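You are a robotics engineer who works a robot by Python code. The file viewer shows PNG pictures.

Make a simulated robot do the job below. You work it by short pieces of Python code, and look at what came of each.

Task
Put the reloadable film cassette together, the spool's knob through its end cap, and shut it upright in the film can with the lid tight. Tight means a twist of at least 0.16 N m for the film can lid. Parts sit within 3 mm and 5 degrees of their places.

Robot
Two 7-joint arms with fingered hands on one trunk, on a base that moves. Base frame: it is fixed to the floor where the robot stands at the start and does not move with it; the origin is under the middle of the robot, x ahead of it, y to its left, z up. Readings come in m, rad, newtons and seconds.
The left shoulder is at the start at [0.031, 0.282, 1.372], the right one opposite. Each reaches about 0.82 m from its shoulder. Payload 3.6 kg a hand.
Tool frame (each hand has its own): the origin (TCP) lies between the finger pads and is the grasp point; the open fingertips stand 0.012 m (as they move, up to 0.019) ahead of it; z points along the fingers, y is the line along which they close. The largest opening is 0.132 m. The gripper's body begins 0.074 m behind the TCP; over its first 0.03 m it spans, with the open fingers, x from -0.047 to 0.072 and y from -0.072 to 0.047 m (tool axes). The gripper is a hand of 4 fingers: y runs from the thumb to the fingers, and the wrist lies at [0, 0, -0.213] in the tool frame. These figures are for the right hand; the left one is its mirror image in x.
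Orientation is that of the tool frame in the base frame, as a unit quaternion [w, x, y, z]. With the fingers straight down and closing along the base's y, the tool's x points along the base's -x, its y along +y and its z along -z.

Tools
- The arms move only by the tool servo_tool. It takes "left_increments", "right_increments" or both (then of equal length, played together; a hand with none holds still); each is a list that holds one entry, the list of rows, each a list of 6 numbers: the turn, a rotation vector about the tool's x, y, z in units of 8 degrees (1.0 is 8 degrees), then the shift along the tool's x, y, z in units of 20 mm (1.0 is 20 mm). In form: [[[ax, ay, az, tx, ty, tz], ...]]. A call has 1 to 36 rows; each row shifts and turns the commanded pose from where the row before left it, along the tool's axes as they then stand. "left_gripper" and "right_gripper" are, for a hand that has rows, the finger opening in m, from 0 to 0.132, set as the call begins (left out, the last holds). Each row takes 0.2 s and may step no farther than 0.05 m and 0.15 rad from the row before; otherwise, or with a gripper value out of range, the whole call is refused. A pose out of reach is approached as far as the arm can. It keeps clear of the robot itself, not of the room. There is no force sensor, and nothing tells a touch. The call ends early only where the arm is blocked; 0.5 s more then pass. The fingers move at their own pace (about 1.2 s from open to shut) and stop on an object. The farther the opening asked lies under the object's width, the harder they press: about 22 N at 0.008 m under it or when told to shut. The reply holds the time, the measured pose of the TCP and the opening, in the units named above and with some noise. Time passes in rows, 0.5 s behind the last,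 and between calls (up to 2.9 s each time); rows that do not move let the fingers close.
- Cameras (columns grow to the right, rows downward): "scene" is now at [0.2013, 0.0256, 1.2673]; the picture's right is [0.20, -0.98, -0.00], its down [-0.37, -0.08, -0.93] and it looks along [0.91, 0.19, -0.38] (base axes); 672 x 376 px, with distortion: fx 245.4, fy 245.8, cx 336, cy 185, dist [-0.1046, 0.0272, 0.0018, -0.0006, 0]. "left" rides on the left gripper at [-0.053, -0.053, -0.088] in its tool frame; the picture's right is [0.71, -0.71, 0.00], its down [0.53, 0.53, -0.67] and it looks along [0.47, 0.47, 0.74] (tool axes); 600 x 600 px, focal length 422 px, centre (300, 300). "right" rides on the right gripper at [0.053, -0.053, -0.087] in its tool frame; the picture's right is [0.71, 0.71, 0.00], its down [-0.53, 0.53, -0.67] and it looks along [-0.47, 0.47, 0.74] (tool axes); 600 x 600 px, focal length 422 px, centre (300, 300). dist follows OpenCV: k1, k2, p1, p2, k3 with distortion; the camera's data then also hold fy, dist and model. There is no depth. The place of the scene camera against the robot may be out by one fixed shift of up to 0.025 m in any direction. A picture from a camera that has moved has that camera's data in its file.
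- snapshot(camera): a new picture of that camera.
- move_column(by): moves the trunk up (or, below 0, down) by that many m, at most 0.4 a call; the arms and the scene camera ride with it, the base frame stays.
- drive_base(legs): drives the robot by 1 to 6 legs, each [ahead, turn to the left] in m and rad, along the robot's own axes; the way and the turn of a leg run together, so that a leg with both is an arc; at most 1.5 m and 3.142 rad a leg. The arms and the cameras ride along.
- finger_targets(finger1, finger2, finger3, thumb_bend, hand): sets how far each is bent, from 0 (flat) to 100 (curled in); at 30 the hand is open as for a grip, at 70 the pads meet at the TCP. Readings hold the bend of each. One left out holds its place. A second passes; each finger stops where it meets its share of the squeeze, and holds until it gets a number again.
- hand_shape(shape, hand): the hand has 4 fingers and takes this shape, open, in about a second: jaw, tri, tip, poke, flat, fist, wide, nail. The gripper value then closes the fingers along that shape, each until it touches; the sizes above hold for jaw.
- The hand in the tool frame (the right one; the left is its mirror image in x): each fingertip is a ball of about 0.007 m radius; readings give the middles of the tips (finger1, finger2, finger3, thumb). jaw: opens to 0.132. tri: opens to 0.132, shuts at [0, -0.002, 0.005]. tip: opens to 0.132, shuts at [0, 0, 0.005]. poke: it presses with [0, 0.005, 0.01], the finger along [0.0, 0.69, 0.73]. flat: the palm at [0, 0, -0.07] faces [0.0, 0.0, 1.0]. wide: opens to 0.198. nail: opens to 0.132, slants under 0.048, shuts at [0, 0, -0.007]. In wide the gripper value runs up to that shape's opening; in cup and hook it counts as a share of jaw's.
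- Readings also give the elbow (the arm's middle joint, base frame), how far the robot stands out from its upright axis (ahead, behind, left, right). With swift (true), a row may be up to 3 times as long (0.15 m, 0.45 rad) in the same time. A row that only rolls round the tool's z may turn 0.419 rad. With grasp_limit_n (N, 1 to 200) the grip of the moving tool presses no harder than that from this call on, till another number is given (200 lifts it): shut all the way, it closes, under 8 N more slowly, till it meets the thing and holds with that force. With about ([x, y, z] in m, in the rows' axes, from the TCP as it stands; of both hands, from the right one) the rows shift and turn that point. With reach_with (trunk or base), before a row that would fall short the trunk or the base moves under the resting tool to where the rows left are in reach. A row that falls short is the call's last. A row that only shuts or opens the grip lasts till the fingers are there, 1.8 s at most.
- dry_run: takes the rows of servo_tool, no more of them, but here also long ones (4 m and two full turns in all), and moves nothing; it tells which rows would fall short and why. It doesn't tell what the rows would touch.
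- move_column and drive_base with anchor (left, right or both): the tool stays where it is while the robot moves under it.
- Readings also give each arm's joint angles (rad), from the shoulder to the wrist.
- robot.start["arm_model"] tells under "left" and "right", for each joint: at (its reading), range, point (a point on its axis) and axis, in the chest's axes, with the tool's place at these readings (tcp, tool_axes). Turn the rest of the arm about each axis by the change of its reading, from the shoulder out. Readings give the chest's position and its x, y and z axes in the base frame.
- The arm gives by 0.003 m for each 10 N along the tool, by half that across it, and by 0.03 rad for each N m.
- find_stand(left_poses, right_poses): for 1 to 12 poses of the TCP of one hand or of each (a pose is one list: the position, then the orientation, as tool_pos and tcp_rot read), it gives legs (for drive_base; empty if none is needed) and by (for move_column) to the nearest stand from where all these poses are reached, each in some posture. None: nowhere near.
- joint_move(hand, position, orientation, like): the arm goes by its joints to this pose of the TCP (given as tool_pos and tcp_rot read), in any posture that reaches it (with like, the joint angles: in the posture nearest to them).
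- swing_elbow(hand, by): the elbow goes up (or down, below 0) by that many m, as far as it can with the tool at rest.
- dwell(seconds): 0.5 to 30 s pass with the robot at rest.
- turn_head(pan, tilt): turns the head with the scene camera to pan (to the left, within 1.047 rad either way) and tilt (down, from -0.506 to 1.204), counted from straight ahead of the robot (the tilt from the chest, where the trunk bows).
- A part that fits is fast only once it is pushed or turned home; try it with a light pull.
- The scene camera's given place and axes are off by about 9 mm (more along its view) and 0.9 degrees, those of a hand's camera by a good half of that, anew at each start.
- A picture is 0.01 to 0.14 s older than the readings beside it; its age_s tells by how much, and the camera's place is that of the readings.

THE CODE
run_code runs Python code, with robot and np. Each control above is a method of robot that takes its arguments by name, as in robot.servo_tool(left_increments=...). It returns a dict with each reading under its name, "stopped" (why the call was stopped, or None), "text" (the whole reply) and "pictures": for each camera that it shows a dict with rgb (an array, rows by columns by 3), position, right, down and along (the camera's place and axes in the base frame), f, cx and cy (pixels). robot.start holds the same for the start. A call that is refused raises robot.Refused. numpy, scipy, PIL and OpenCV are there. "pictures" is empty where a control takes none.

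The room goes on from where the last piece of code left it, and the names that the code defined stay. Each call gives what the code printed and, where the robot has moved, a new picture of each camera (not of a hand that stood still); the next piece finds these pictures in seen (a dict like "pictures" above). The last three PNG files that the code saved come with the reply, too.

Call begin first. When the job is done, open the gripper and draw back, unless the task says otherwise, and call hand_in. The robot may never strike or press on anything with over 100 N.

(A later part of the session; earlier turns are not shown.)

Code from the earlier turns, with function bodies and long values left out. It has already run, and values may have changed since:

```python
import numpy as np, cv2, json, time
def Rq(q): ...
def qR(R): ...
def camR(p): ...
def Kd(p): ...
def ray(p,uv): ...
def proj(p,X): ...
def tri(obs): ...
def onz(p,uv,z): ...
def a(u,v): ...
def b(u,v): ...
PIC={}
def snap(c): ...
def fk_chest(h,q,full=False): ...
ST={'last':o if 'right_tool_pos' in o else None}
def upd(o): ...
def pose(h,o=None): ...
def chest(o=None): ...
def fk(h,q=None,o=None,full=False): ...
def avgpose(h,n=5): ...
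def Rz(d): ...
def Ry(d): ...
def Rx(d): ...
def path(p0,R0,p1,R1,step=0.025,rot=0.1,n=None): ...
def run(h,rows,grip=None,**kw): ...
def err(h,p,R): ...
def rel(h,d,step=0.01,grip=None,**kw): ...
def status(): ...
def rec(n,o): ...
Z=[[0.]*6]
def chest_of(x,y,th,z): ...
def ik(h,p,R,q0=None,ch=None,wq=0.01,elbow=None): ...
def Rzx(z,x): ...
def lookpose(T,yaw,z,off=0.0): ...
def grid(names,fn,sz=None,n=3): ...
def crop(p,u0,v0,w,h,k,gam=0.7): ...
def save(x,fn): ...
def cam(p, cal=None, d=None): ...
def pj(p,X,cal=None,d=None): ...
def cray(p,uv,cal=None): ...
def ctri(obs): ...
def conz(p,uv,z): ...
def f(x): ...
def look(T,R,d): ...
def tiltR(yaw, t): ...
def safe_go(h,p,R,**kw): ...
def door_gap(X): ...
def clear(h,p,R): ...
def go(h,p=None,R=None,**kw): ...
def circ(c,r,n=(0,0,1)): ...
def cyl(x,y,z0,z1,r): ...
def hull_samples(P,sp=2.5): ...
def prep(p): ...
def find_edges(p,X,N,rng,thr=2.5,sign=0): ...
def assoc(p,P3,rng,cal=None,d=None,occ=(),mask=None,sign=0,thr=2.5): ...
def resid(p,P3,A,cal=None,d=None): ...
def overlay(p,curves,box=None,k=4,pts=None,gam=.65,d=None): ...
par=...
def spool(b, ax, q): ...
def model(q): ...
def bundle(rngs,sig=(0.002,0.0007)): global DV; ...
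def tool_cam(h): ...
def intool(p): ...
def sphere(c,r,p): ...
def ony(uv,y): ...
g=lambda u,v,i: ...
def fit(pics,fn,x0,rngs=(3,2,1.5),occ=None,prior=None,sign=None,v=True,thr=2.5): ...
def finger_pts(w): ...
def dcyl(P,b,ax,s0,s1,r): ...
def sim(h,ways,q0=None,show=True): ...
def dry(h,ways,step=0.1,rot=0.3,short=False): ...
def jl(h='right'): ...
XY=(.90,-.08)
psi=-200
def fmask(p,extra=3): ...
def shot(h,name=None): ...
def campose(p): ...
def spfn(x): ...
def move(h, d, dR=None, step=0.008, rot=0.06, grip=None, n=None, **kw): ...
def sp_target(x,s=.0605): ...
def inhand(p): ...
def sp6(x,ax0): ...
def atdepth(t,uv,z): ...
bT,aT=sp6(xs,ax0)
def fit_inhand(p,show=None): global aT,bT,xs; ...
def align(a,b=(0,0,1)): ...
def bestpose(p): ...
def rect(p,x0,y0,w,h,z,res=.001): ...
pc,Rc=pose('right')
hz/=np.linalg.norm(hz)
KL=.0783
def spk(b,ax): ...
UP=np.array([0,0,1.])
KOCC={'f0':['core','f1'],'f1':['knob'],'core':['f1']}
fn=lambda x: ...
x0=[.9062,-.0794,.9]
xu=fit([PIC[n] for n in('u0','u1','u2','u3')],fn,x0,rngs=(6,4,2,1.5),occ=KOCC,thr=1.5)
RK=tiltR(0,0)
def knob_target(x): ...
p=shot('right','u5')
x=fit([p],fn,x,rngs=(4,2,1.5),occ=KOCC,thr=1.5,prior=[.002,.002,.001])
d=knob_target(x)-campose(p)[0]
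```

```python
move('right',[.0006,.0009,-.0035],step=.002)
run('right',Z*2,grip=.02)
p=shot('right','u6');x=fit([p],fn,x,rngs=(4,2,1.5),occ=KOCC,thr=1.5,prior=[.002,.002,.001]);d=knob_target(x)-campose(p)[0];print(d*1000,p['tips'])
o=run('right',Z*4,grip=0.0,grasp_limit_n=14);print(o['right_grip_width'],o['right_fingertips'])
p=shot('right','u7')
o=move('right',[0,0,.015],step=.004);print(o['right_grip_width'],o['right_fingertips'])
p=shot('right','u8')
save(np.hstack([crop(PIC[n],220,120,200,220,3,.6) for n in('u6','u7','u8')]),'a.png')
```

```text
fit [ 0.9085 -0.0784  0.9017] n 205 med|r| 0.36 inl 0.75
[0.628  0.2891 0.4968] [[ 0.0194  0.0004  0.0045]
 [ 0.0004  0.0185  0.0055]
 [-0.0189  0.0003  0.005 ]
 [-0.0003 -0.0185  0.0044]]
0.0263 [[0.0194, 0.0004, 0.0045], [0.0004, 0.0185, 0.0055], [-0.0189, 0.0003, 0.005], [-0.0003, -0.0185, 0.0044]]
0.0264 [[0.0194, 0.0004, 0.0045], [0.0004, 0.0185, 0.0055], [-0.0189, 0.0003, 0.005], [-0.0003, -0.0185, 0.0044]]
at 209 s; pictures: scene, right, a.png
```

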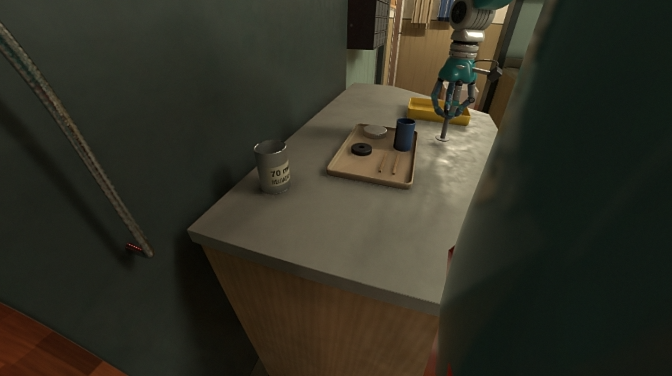

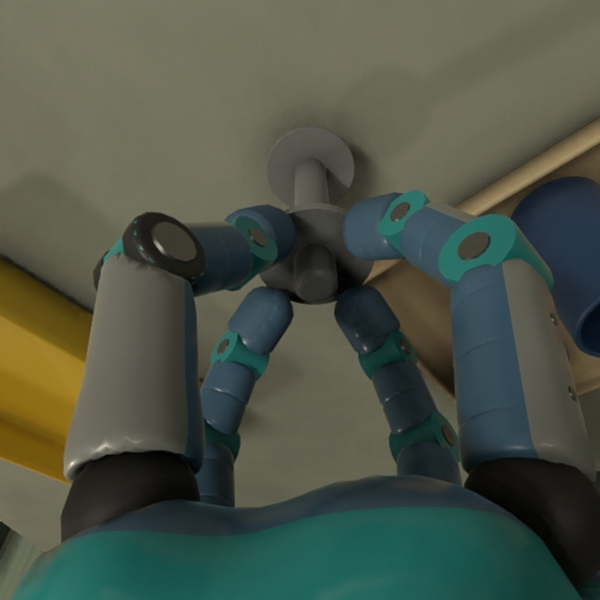

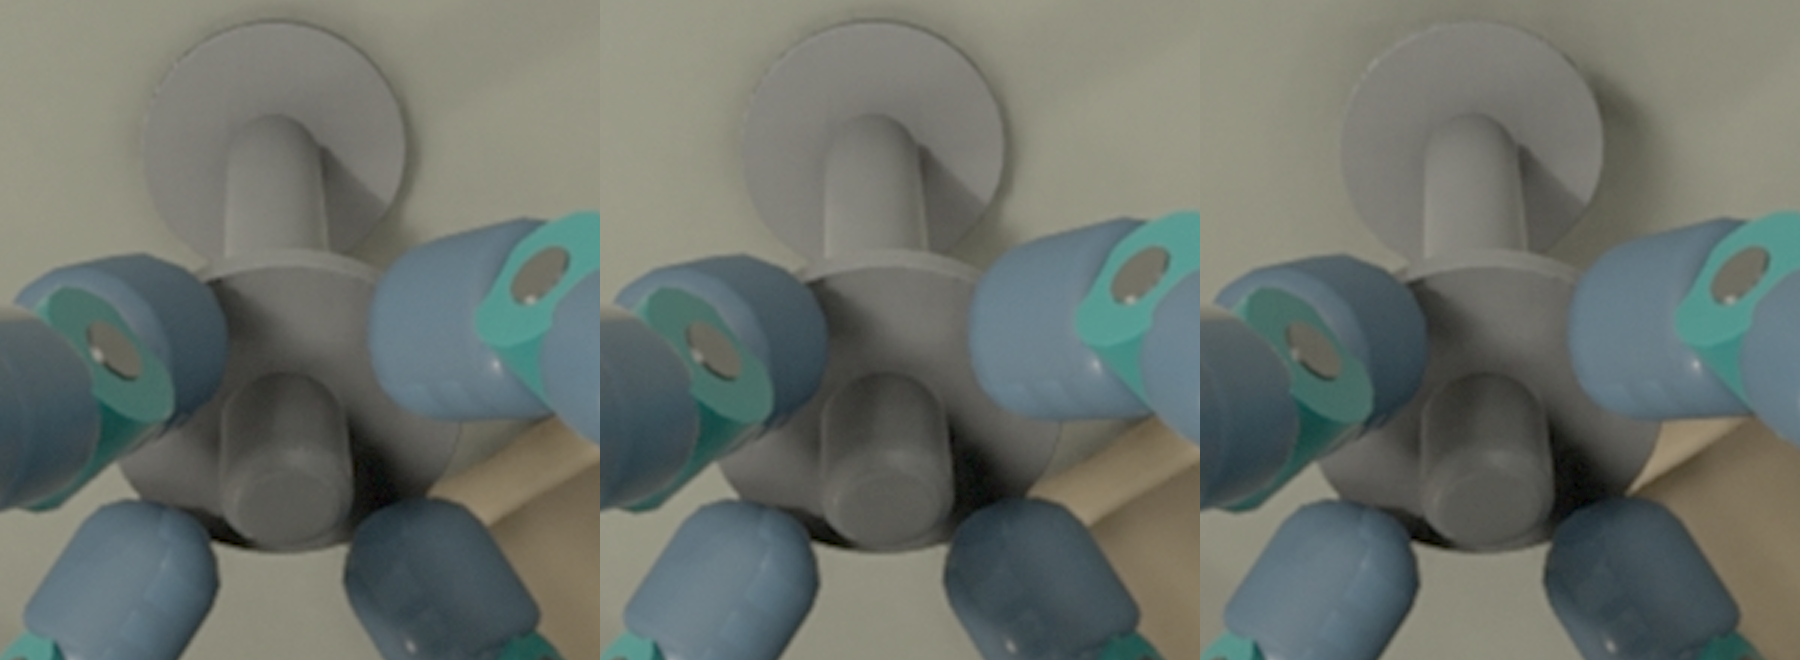

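```python
move('right',[0,0,-.015],step=.004)
run('right',Z*3,grip=.034)
move('right',[0,0,.0025],step=.002)
p=shot('right','u6');x=fit([p],fn,x,rngs=(4,2,1.5),occ=KOCC,thr=1.5,prior=[.002,.002,.001]);d=knob_target(x)-campose(p)[0];print(d*1000)
o=run('right',Z*2,grip=.02);p=shot('right','u7');print(o['right_grip_width'],p['tips'])
save(np.hstack([crop(PIC[n],220,120,200,220,3,.6) for n in('u6','u7')]),'a.png')
```

```text
fit [ 0.9076 -0.0775  0.9012] n 235 med|r| 0.22 inl 0.85
[ 0.5661  1.8425 -3.7346]
0.0202 [[ 0.0171  0.      0.0048]
 [-0.0002  0.0165  0.0056]
 [-0.0166  0.0001  0.0052]
 [-0.0002 -0.0174  0.0058]]
at 215 s; pictures: scene, right, a.png
```

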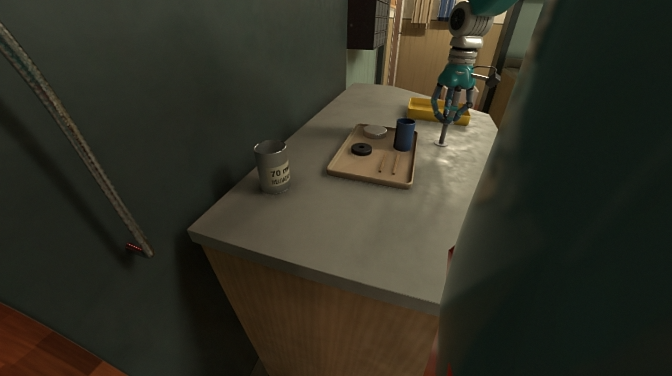

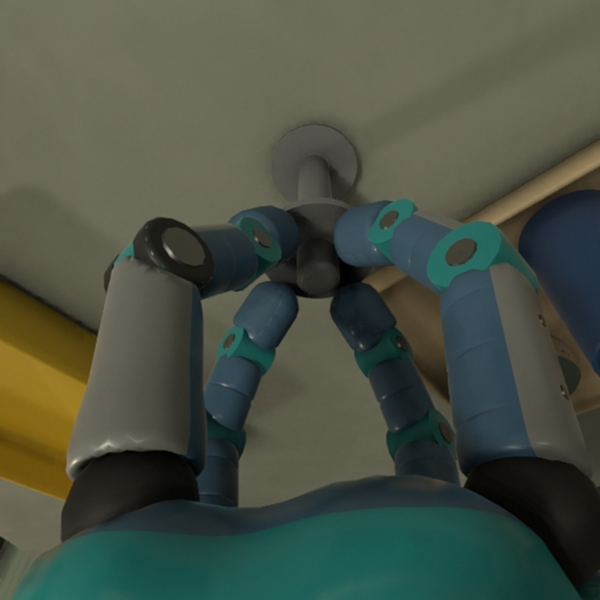

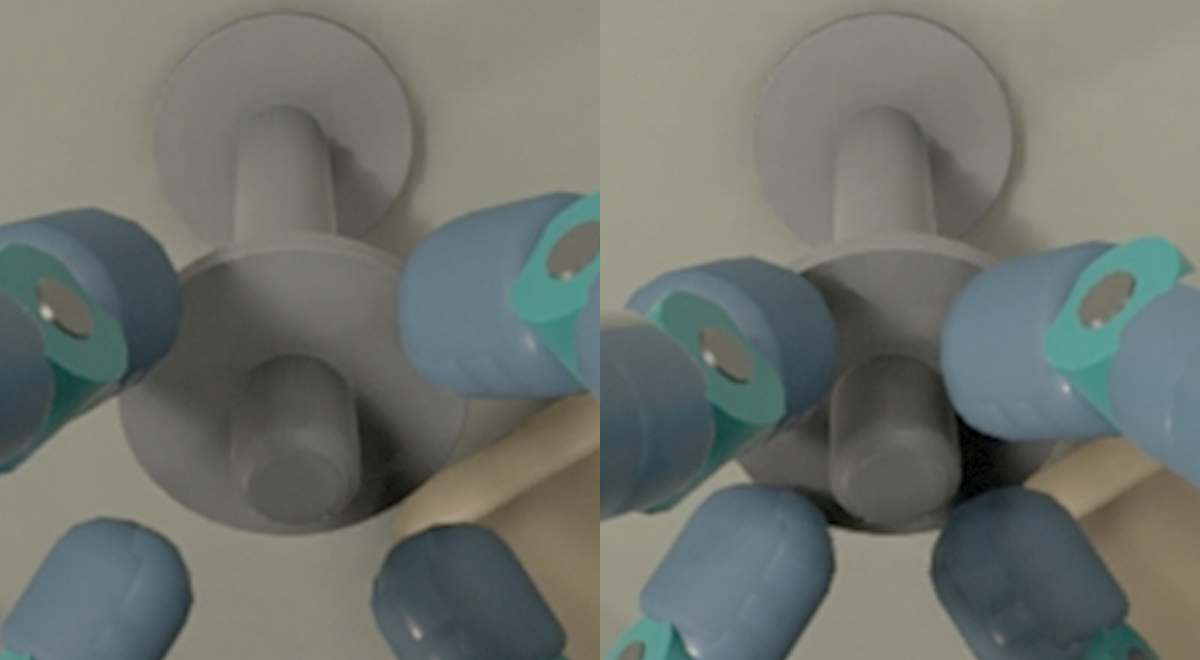

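```python
move('right',[-.0002,.001,-.001],step=.002)
o=run('right',Z*4,grip=0.0,grasp_limit_n=14);print(o['right_grip_width'],o['right_fingertips'])
p=shot('right','u7')
o=move('right',[0,0,.015],step=.004);print(o['right_grip_width'],o['right_fingertips'])
p=shot('right','u8')
save(np.hstack([crop(PIC[n],220,110,200,220,4,.6) for n in('u7','u8')]),'a.png')
```

```text
0.0082 [[0.0098, 0.0001, 0.0053], [-0.0001, 0.0118, 0.0038], [-0.0096, -0.0003, 0.0051], [0.0004, -0.008, 0.0051]]
0.0082 [[0.0098, 0.0001, 0.0053], [-0.0001, 0.0118, 0.0038], [-0.0096, -0.0003, 0.0051], [0.0004, -0.008, 0.0051]]
at 219 s; pictures: scene, right, a.png
```

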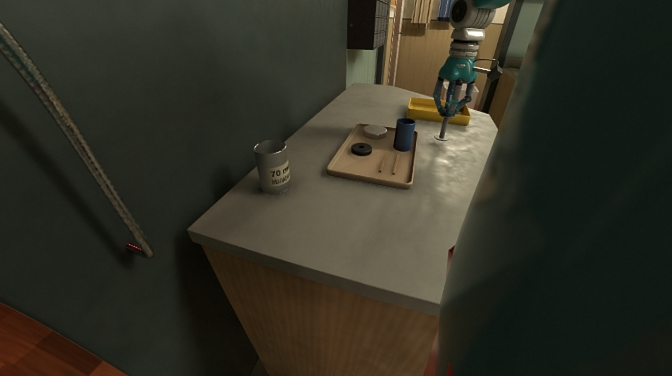

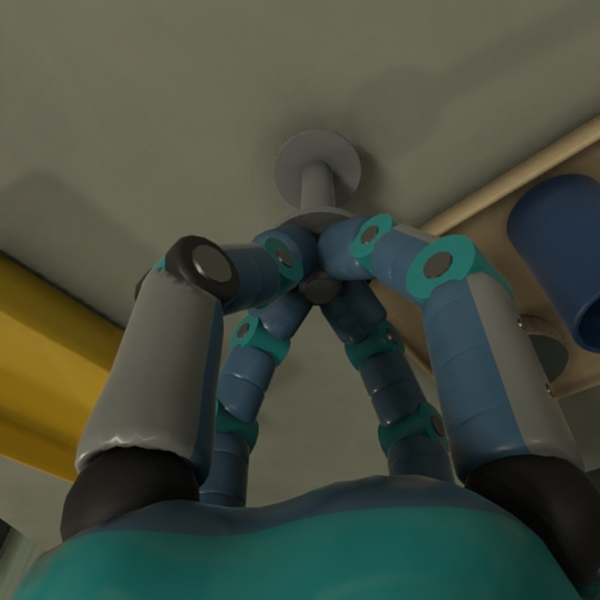

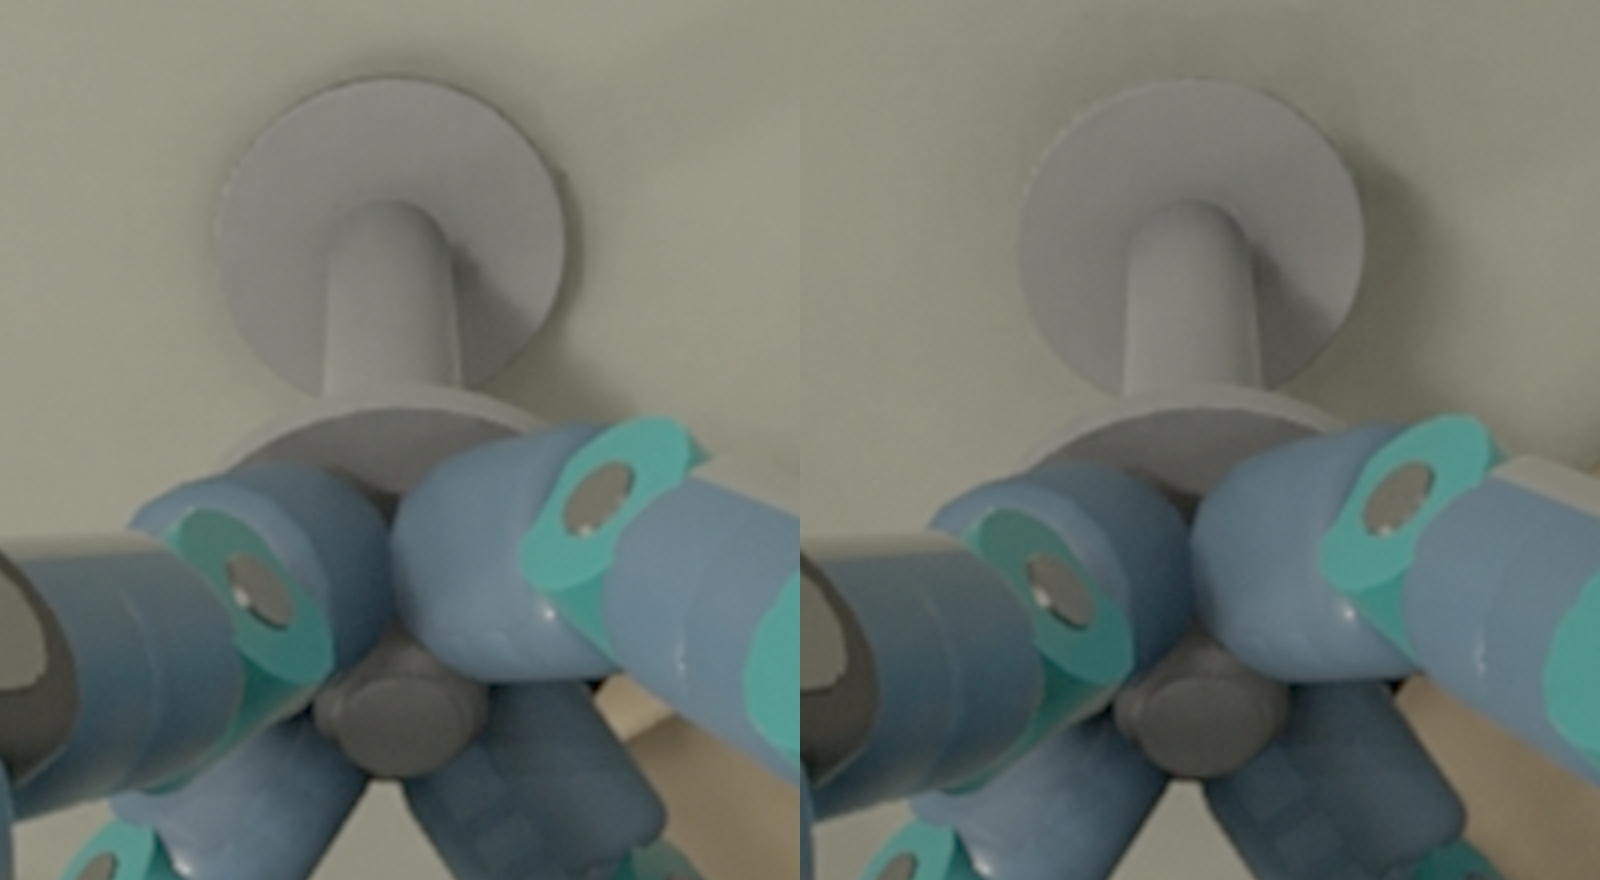

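```python
m=np.zeros((600,600),np.uint8)
cv2.fillPoly(m,[np.array([(265,120),(375,120),(375,200),(352,214),(320,222),(285,222),(265,215)])],1)
cv2.fillPoly(m,[np.array([(298,283),(343,283),(343,308),(298,308)])],1)
KM=m
def sp5(x):
    ax=np.array([x[3],x[4],-1.]);ax/=np.linalg.norm(ax);return np.array(x[:3])-ax*.072,ax
def spk2(x):
    b,ax=sp5(x);d=spk(b,ax);d['face']=circ(b+ax*.0647,.0182,ax);d['end']=circ(b+ax*KL,.0047,ax);d['_knob']=d.pop('knob');return d
K2={'f0':['core','f1'],'f1':['_knob'],'face':['_knob'],'core':['f1']}
xk=np.array([0,.002,.005,0,0.])
def fit_knob(p,rngs=(4,3,2,1.5)):
    global xk,bT,aT
    t=inhand(p);t['mask']=KM
    xk=fit([t],spk2,xk,rngs=rngs,occ=K2,prior=[.002,.002,.002,.05,.05],thr=1.2);bT,aT=sp5(xk);print('  bottom in tool',bT,'tilt deg',np.rad2deg(xk[3:]))
    return overlay(t,list(spk2(xk).values()),(240,110,160,220),4,gam=.6)
im=fit_knob(PIC['u8']);save(im,'a.png')
SH=np.array([par['shx'],par['shy'],par['shz']])
```

```text
fit [-0.0006  0.0025  0.0055 -0.0095 -0.0085] n 219 med|r| 0.30 inl 0.80
  bottom in tool [0.0001 0.0031 0.0775] tilt deg [-0.5469 -0.4856]
at 219 s; pictures: a.png
```

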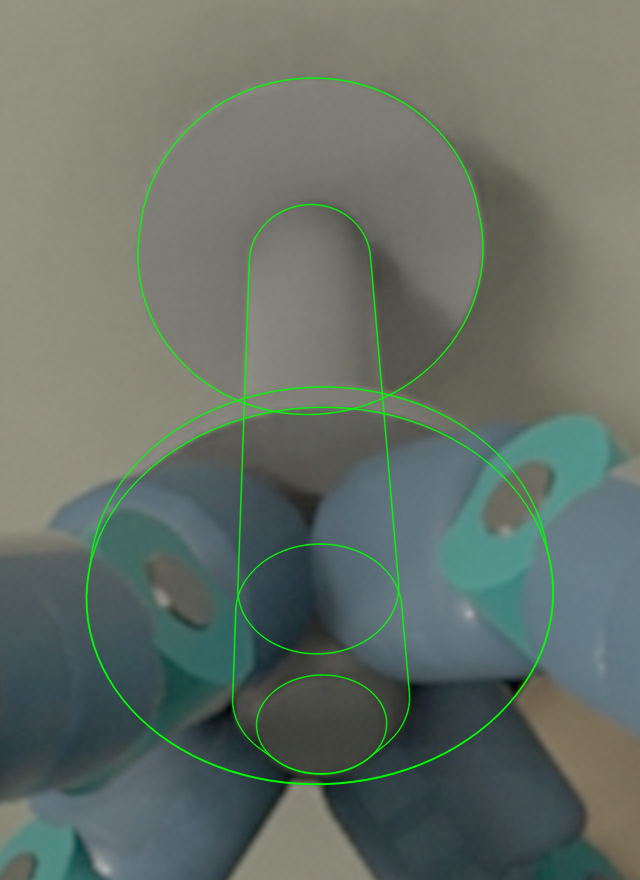

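```python
move('right',[0,0,.085],step=.012)
pc,Rc=bestpose(shot('right'));dR=align(Rc@aT);R1=dR@Rc
move('right',SH+[0,0,.022]-R1@bT-pc,dR,step=.012);jl()
pc,Rc=bestpose(shot('right'))
move('right',SH+[0,0,.008]-Rc@bT-pc,step=.005)
def shfn(x,p=None):
    d=dict(o=cyl(x[0],x[1],x[2]-.0701,x[2],par['shr']),i=circ(x[:3],par['shri']),t=circ(x[:3],par['shr']))
    d['_t']=d.pop('t');return d
def with_spool(p):
    pc,Rc=campose(p);s=spk(pc+Rc@bT,Rc@aT);return {'_'+k:v for k,v in s.items()}
def meas_shell(p,x0,rngs=(5,3,2,1.5)):
    s=with_spool(p);oc=list(s)
    x=fit([p],lambda x:{**shfn(x),**s},x0,rngs=rngs,occ={'o':oc,'i':oc},prior=[.003,.003,.001],thr=2)
    pc,Rc=campose(p);print('  shell rim - spool bottom (mm)',((x-(pc+Rc@bT))*1000).round(1),'axis',Rc@aT)
    return x,overlay(p,list(shfn(x).values())+[s['_f0']],(235,60,160,200),5,gam=.6)
p=shot('right','v1');xsh,im=meas_shell(p,SH);save(np.hstack([im,crop(p,235,60,160,200,5,.6)]),'a.png')
```

```text
q [ 1.094  1.908 -1.541  1.604  1.895 -1.148 -0.532] el [0.68, -0.1859, 1.4048] chest z 1.3048 t 224.1
fit [0.8428 0.0278 0.9784] n 151 med|r| 0.25 inl 0.86
  shell rim - spool bottom (mm) [ 1.2 -1.  -7.6] axis [ 0.0064 -0.0021  1.    ]
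at 226 s; pictures: scene, right, a.png
```

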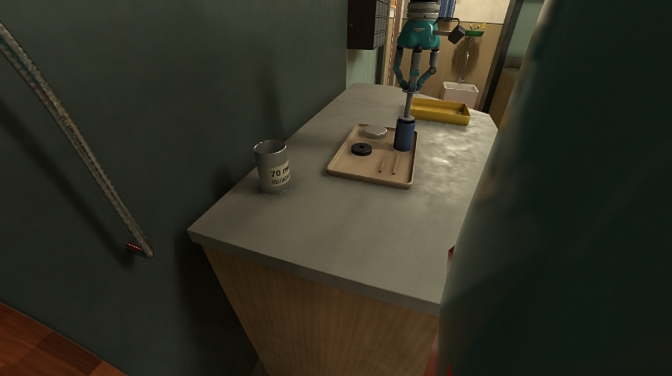

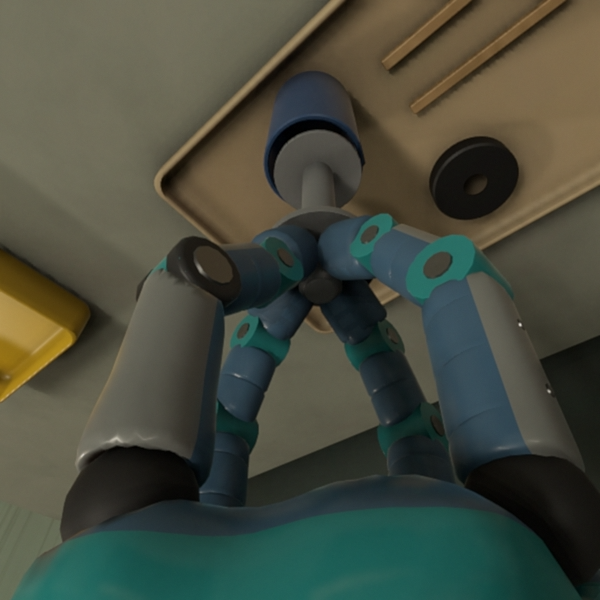

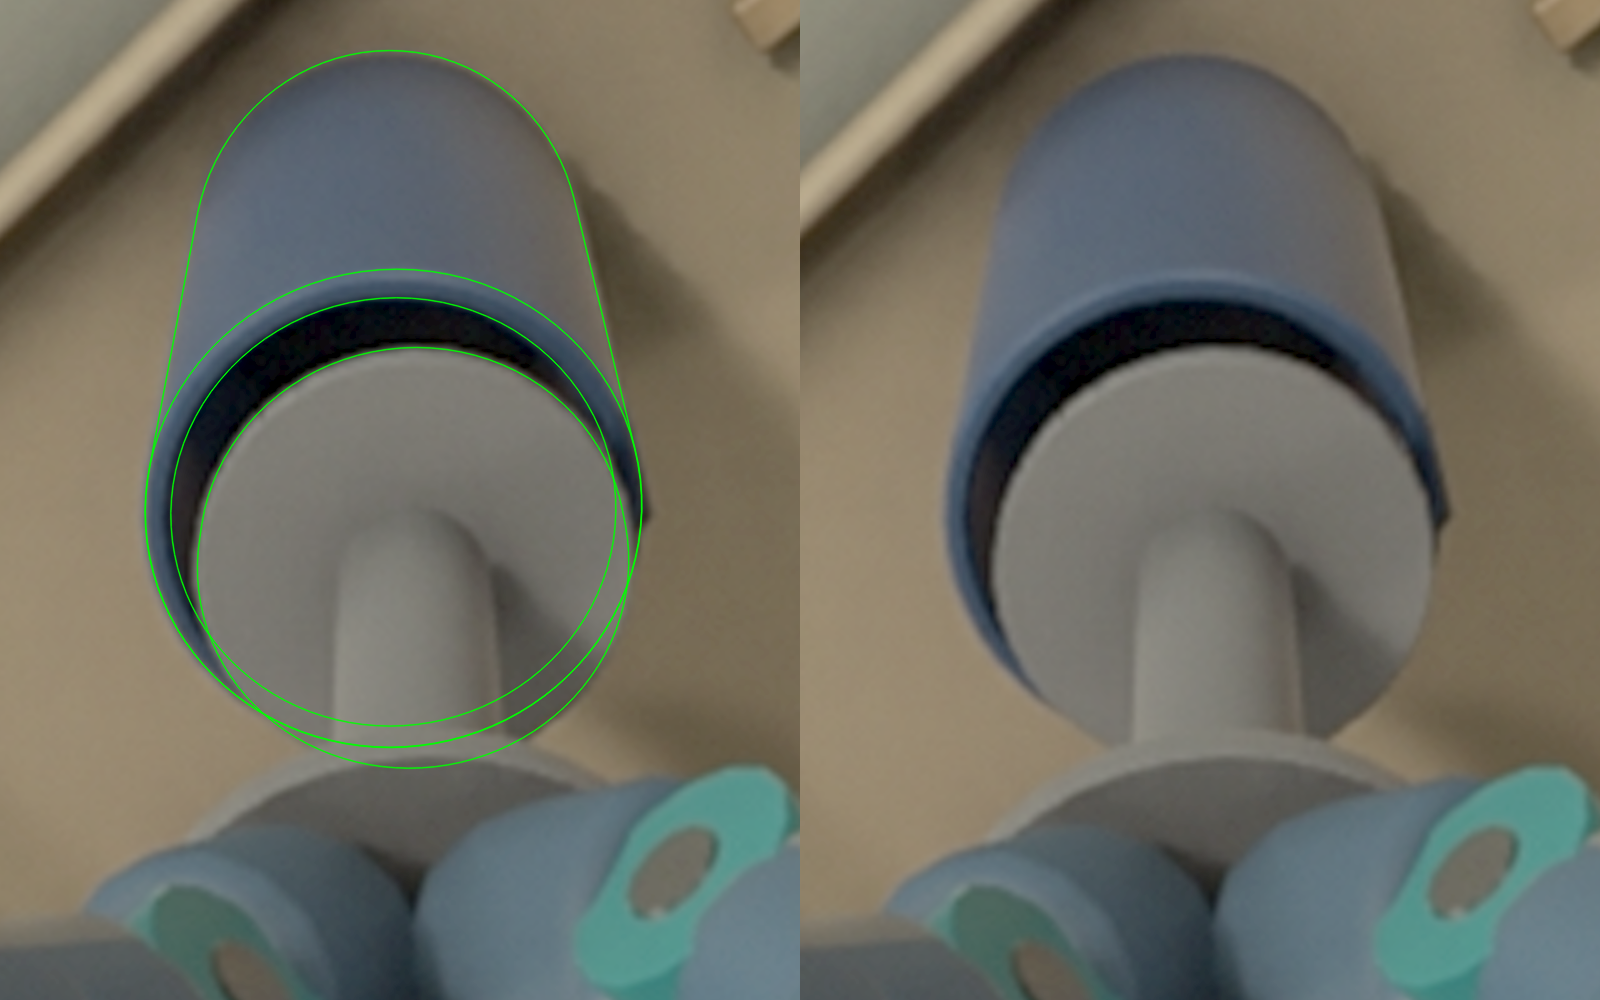

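```python
move('right',[.0012,-.001,-.005],step=.002)
p=shot('right','v2');xsh,im1=meas_shell(p,xsh)
pc,Rc=campose(p);d=xsh-(pc+Rc@bT)
if np.hypot(*d[:2])>.0005:
    move('right',[d[0],d[1],0]);p=shot('right','v2');xsh,im1=meas_shell(p,xsh)
move('right',[0,0,-.007],step=.0015)
p=shot('right','v3');xsh,im2=meas_shell(p,xsh)
save(np.hstack([crop(PIC['v2'],235,60,160,200,5,.6),crop(p,235,60,160,200,5,.6)]),'a.png')
```

```text
fit [0.8416 0.0278 0.9774] n 166 med|r| 0.29 inl 0.74
  shell rim - spool bottom (mm) [-0.6 -0.3 -3.8] axis [ 0.0064 -0.0034  1.    ]
fit [0.8426 0.0273 0.978 ] n 181 med|r| 0.28 inl 0.79
  shell rim - spool bottom (mm) [ 0.8  0.3 -3. ] axis [ 0.0035 -0.0011  1.    ]
fit [0.8427 0.0279 0.9785] n 163 med|r| 0.20 inl 0.88
  shell rim - spool bottom (mm) [0.3 0.5 3.7] axis [ 0.0057 -0.0007  1.    ]
at 231 s; pictures: scene, right, a.png
```

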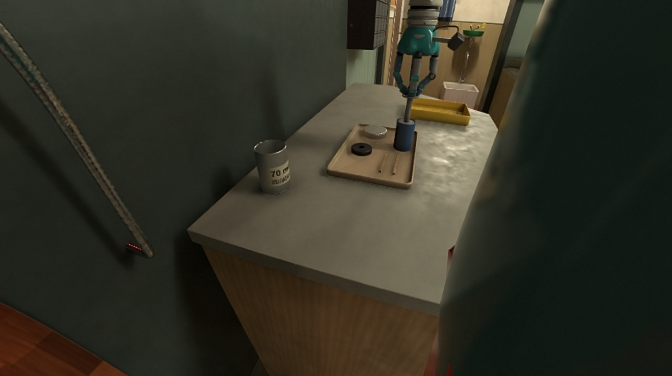

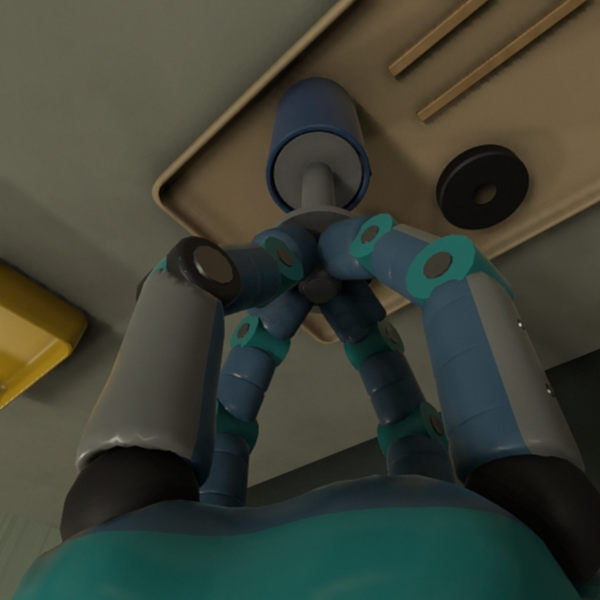

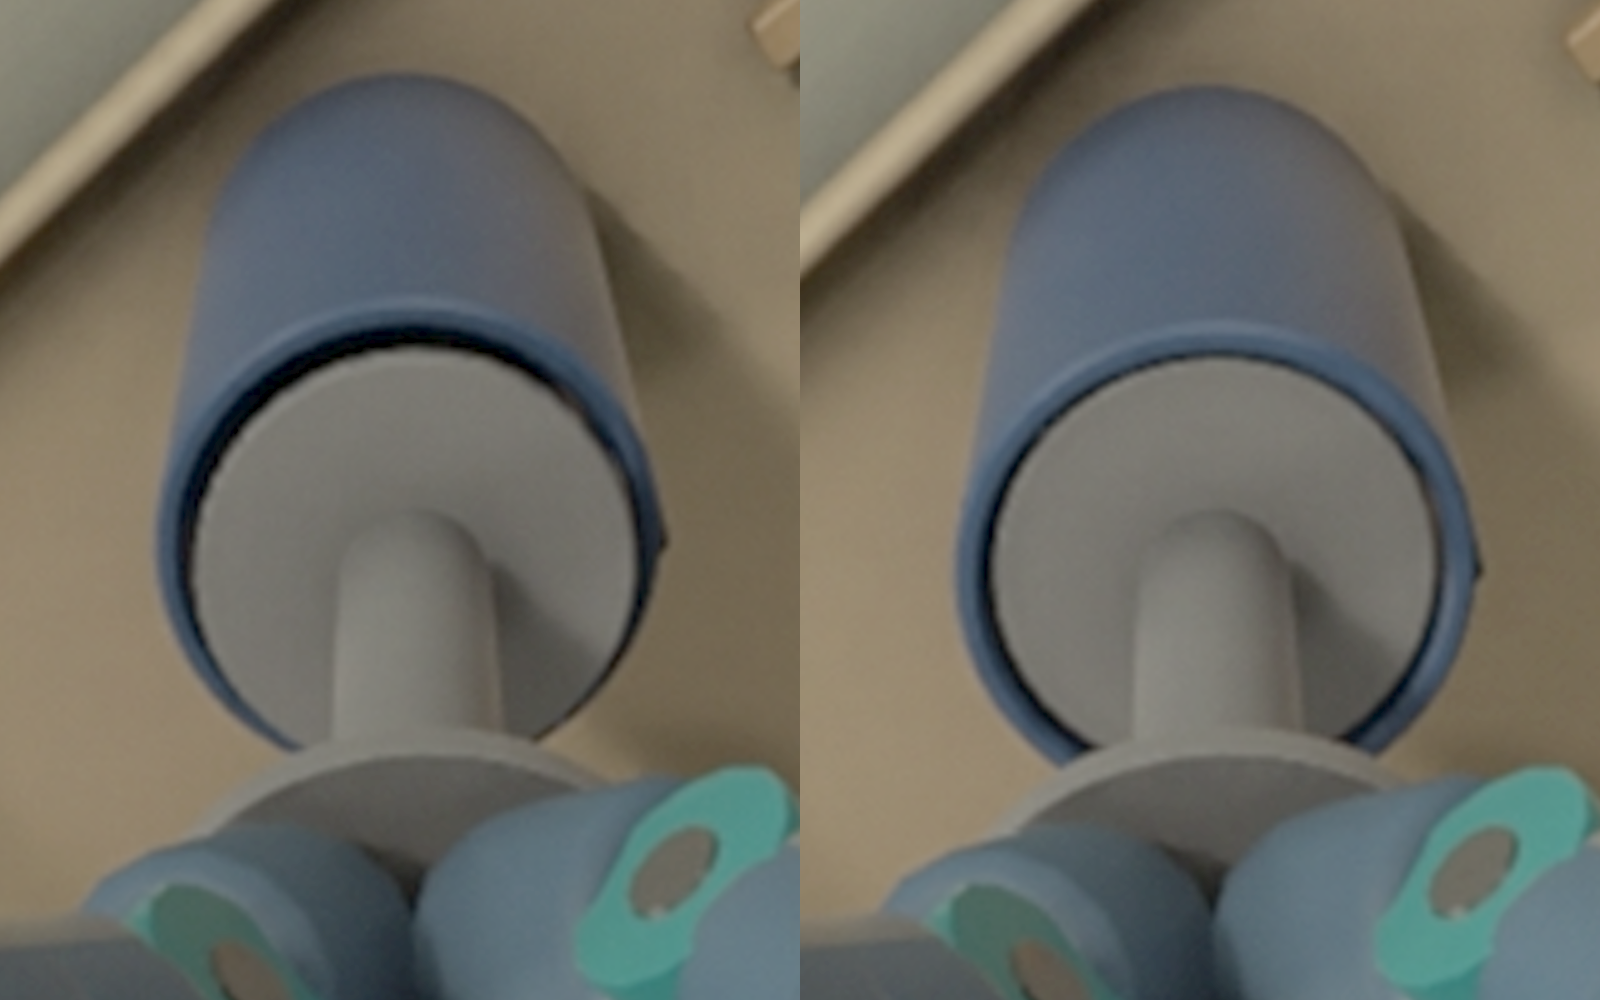

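```python
ims=[]
for dz in(.012,.02,.02):
    move('right',[0,0,-dz],step=.003)
    p=shot('right');xsh,im=meas_shell(p,xsh);ims.append(crop(p,235,80,170,240,3.5,.6))
    pc,Rc=campose(p);b=pc+Rc@bT;ax=Rc@aT;d=xsh-(b+ax*(xsh[2]-b[2]));print('  off at rim',(d*1000).round(1),'w',ST['last']['right_grip_width'])
    if np.hypot(*d[:2])>.002: break
PIC['v4']=p
save(np.hstack(ims),'a.png')
```

```text
fit [0.8425 0.0276 0.9789] n 156 med|r| 0.26 inl 0.76
  shell rim - spool bottom (mm) [ 0.8  0.4 15.9] axis [ 0.0051 -0.0016  1.    ]
  off at rim [0.7 0.4 0. ] w 0.0075
fit [0.843  0.0267 0.9797] n 118 med|r| 0.14 inl 0.94
  shell rim - spool bottom (mm) [ 0.1  0.1 38.3] axis [ 0.0047 -0.0021  1.    ]
  off at rim [-0.   0.2  0. ] w 0.0075
fit [0.843  0.027  0.9818] n 102 med|r| 0.12 inl 0.99
  shell rim - spool bottom (mm) [-0.1  0.3 58. ] axis [ 0.0049 -0.0017  1.    ]
  off at rim [-0.3  0.4  0. ] w 0.0075
at 238 s; pictures: scene, right, a.png
```

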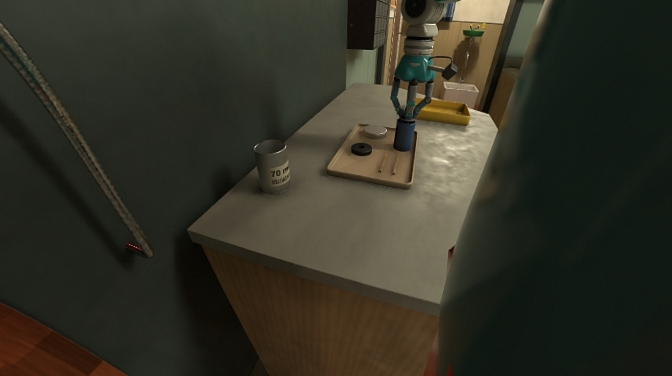

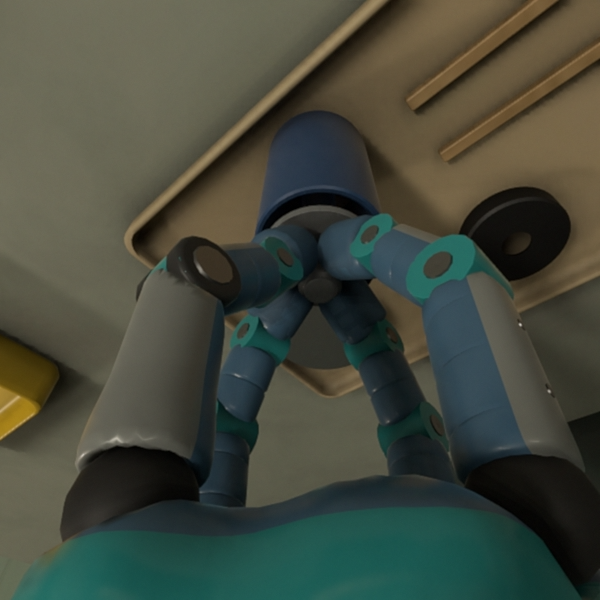

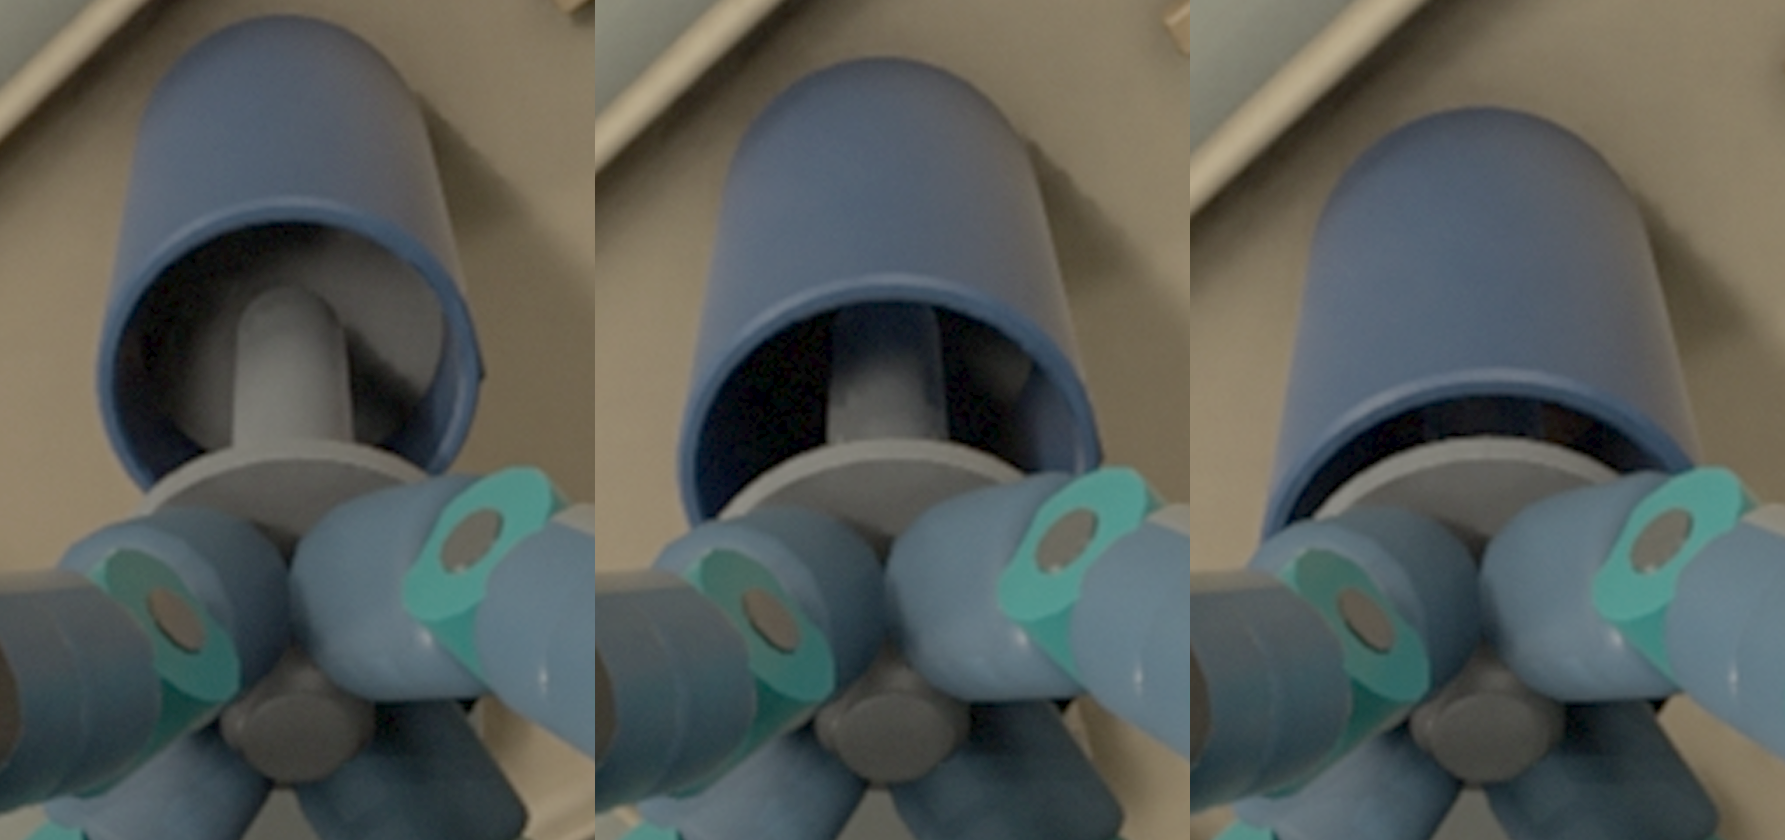

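```python
ims=[]
for dz in(.006,.002,.002):
    move('right',[0,0,-dz],step=.002)
    p=shot('right');xsh,im=meas_shell(p,xsh);ims.append(crop(p,235,100,170,220,3.5,.6))
    print('  z',campose(p)[0][2].round(4),p['tcp'][2],fk('right')[0][2].round(4),p['tips'].tolist())
save(np.hstack(ims),'a.png')
```

```text
fit [0.8411 0.0265 0.9811] n 101 med|r| 0.09 inl 0.99
  shell rim - spool bottom (mm) [ 0.4  0.1 64.3] axis [ 0.0057 -0.0018  1.    ]
  z 0.9944 0.9942 0.995 [[0.0102, -0.0005, 0.0056], [-0.0001, 0.0118, 0.0038], [-0.0096, -0.0003, 0.0051], [-0.0008, -0.0086, 0.0046]]
fit [0.8417 0.0269 0.9815] n 98 med|r| 0.09 inl 0.99
  shell rim - spool bottom (mm) [ 0.3  0.5 66.9] axis [ 0.0059 -0.0017  1.    ]
  z 0.9921 0.991 0.9927 [[0.0102, -0.0005, 0.0056], [-0.0001, 0.0118, 0.0038], [-0.0096, -0.0003, 0.0051], [-0.0008, -0.0086, 0.0046]]
fit [0.8417 0.0275 0.9795] n 101 med|r| 0.12 inl 1.00
  shell rim - spool bottom (mm) [ 0.9  0.4 68.2] axis [ 0.0048 -0.0017  1.    ]
  z 0.9888 0.9887 0.9908 [[0.0102, -0.0005, 0.0056], [-0.0001, 0.0118, 0.0038], [-0.0096, -0.0003, 0.0051], [-0.0008, -0.0086, 0.0046]]
at 242 s; pictures: scene, right, a.png
```

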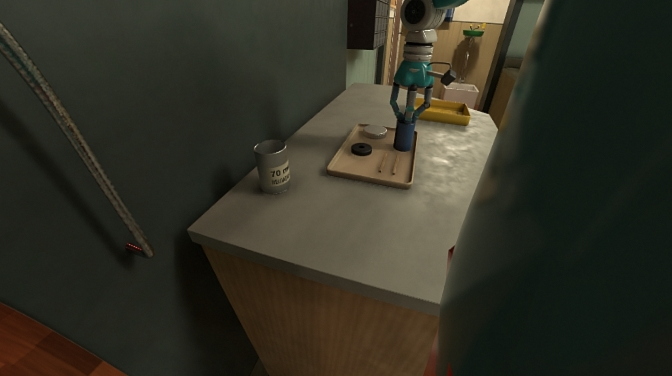

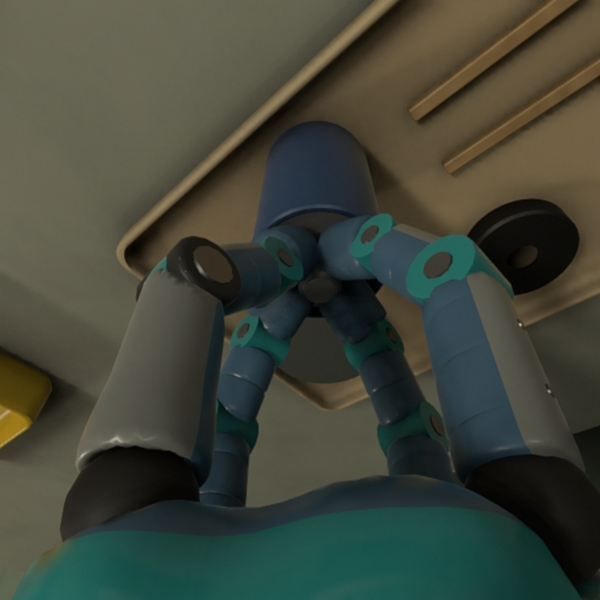

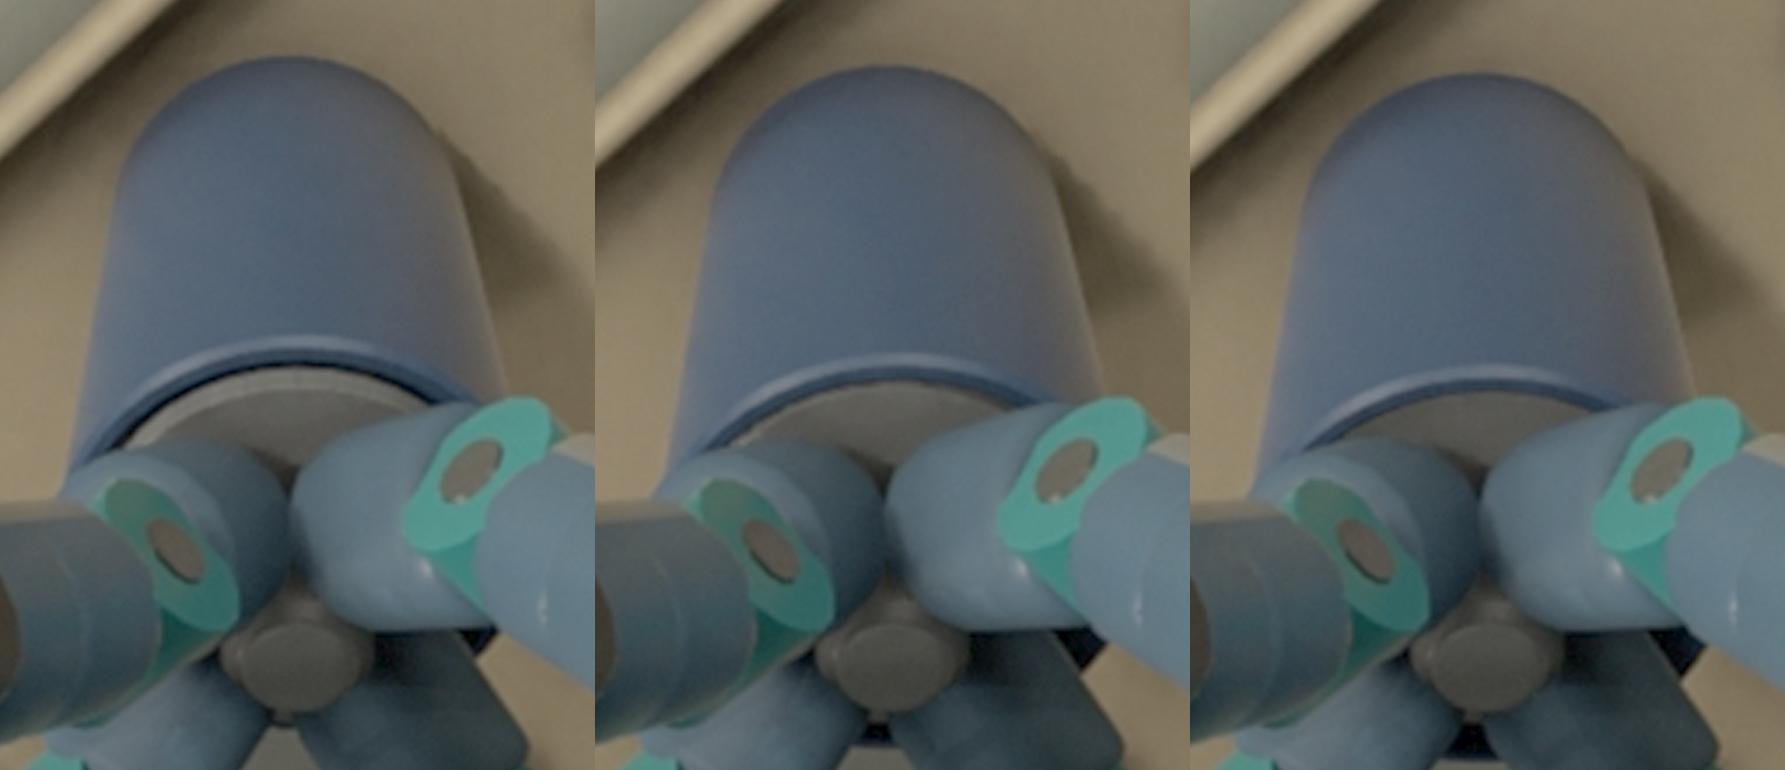

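```python
move('right',[0,0,-.001]);p=shot('right','v5');xsh,im=meas_shell(p,xsh)
o=run('right',Z*3,grip=.016);print(o['right_grip_width'],o['right_fingertips']);shot('right','v6')
move('right',[0,0,.004],step=.002)
run('right',Z*2,grip=.03)
move('right',[0,0,.03],step=.006)
run('right',Z*2,grip=.08)
shot('right','v7')
safe_go('right',(.815,.04,1.035),tiltR(-80,15));shot('right','v8')
save(np.hstack([crop(PIC[n],225,90,190,250,3,.6) for n in('v5','v6','v7')]),'a.png')
```

```text
fit [0.8417 0.0273 0.9801] n 104 med|r| 0.15 inl 0.98
  shell rim - spool bottom (mm) [ 0.1  0.3 69. ] axis [ 0.0045 -0.0006  1.    ]
0.0148 [[0.0151, -0.0004, 0.005], [0.0001, 0.0147, 0.0047], [-0.014, -0.0001, 0.0043], [0.0004, -0.0145, 0.0049]]
right at [0.8153 0.0391 1.0354] err mm [-0.3  0.9 -0.4] deg [0.04 0.27 0.12] w 0.0796
at 254 s; pictures: scene, right, a.png
```

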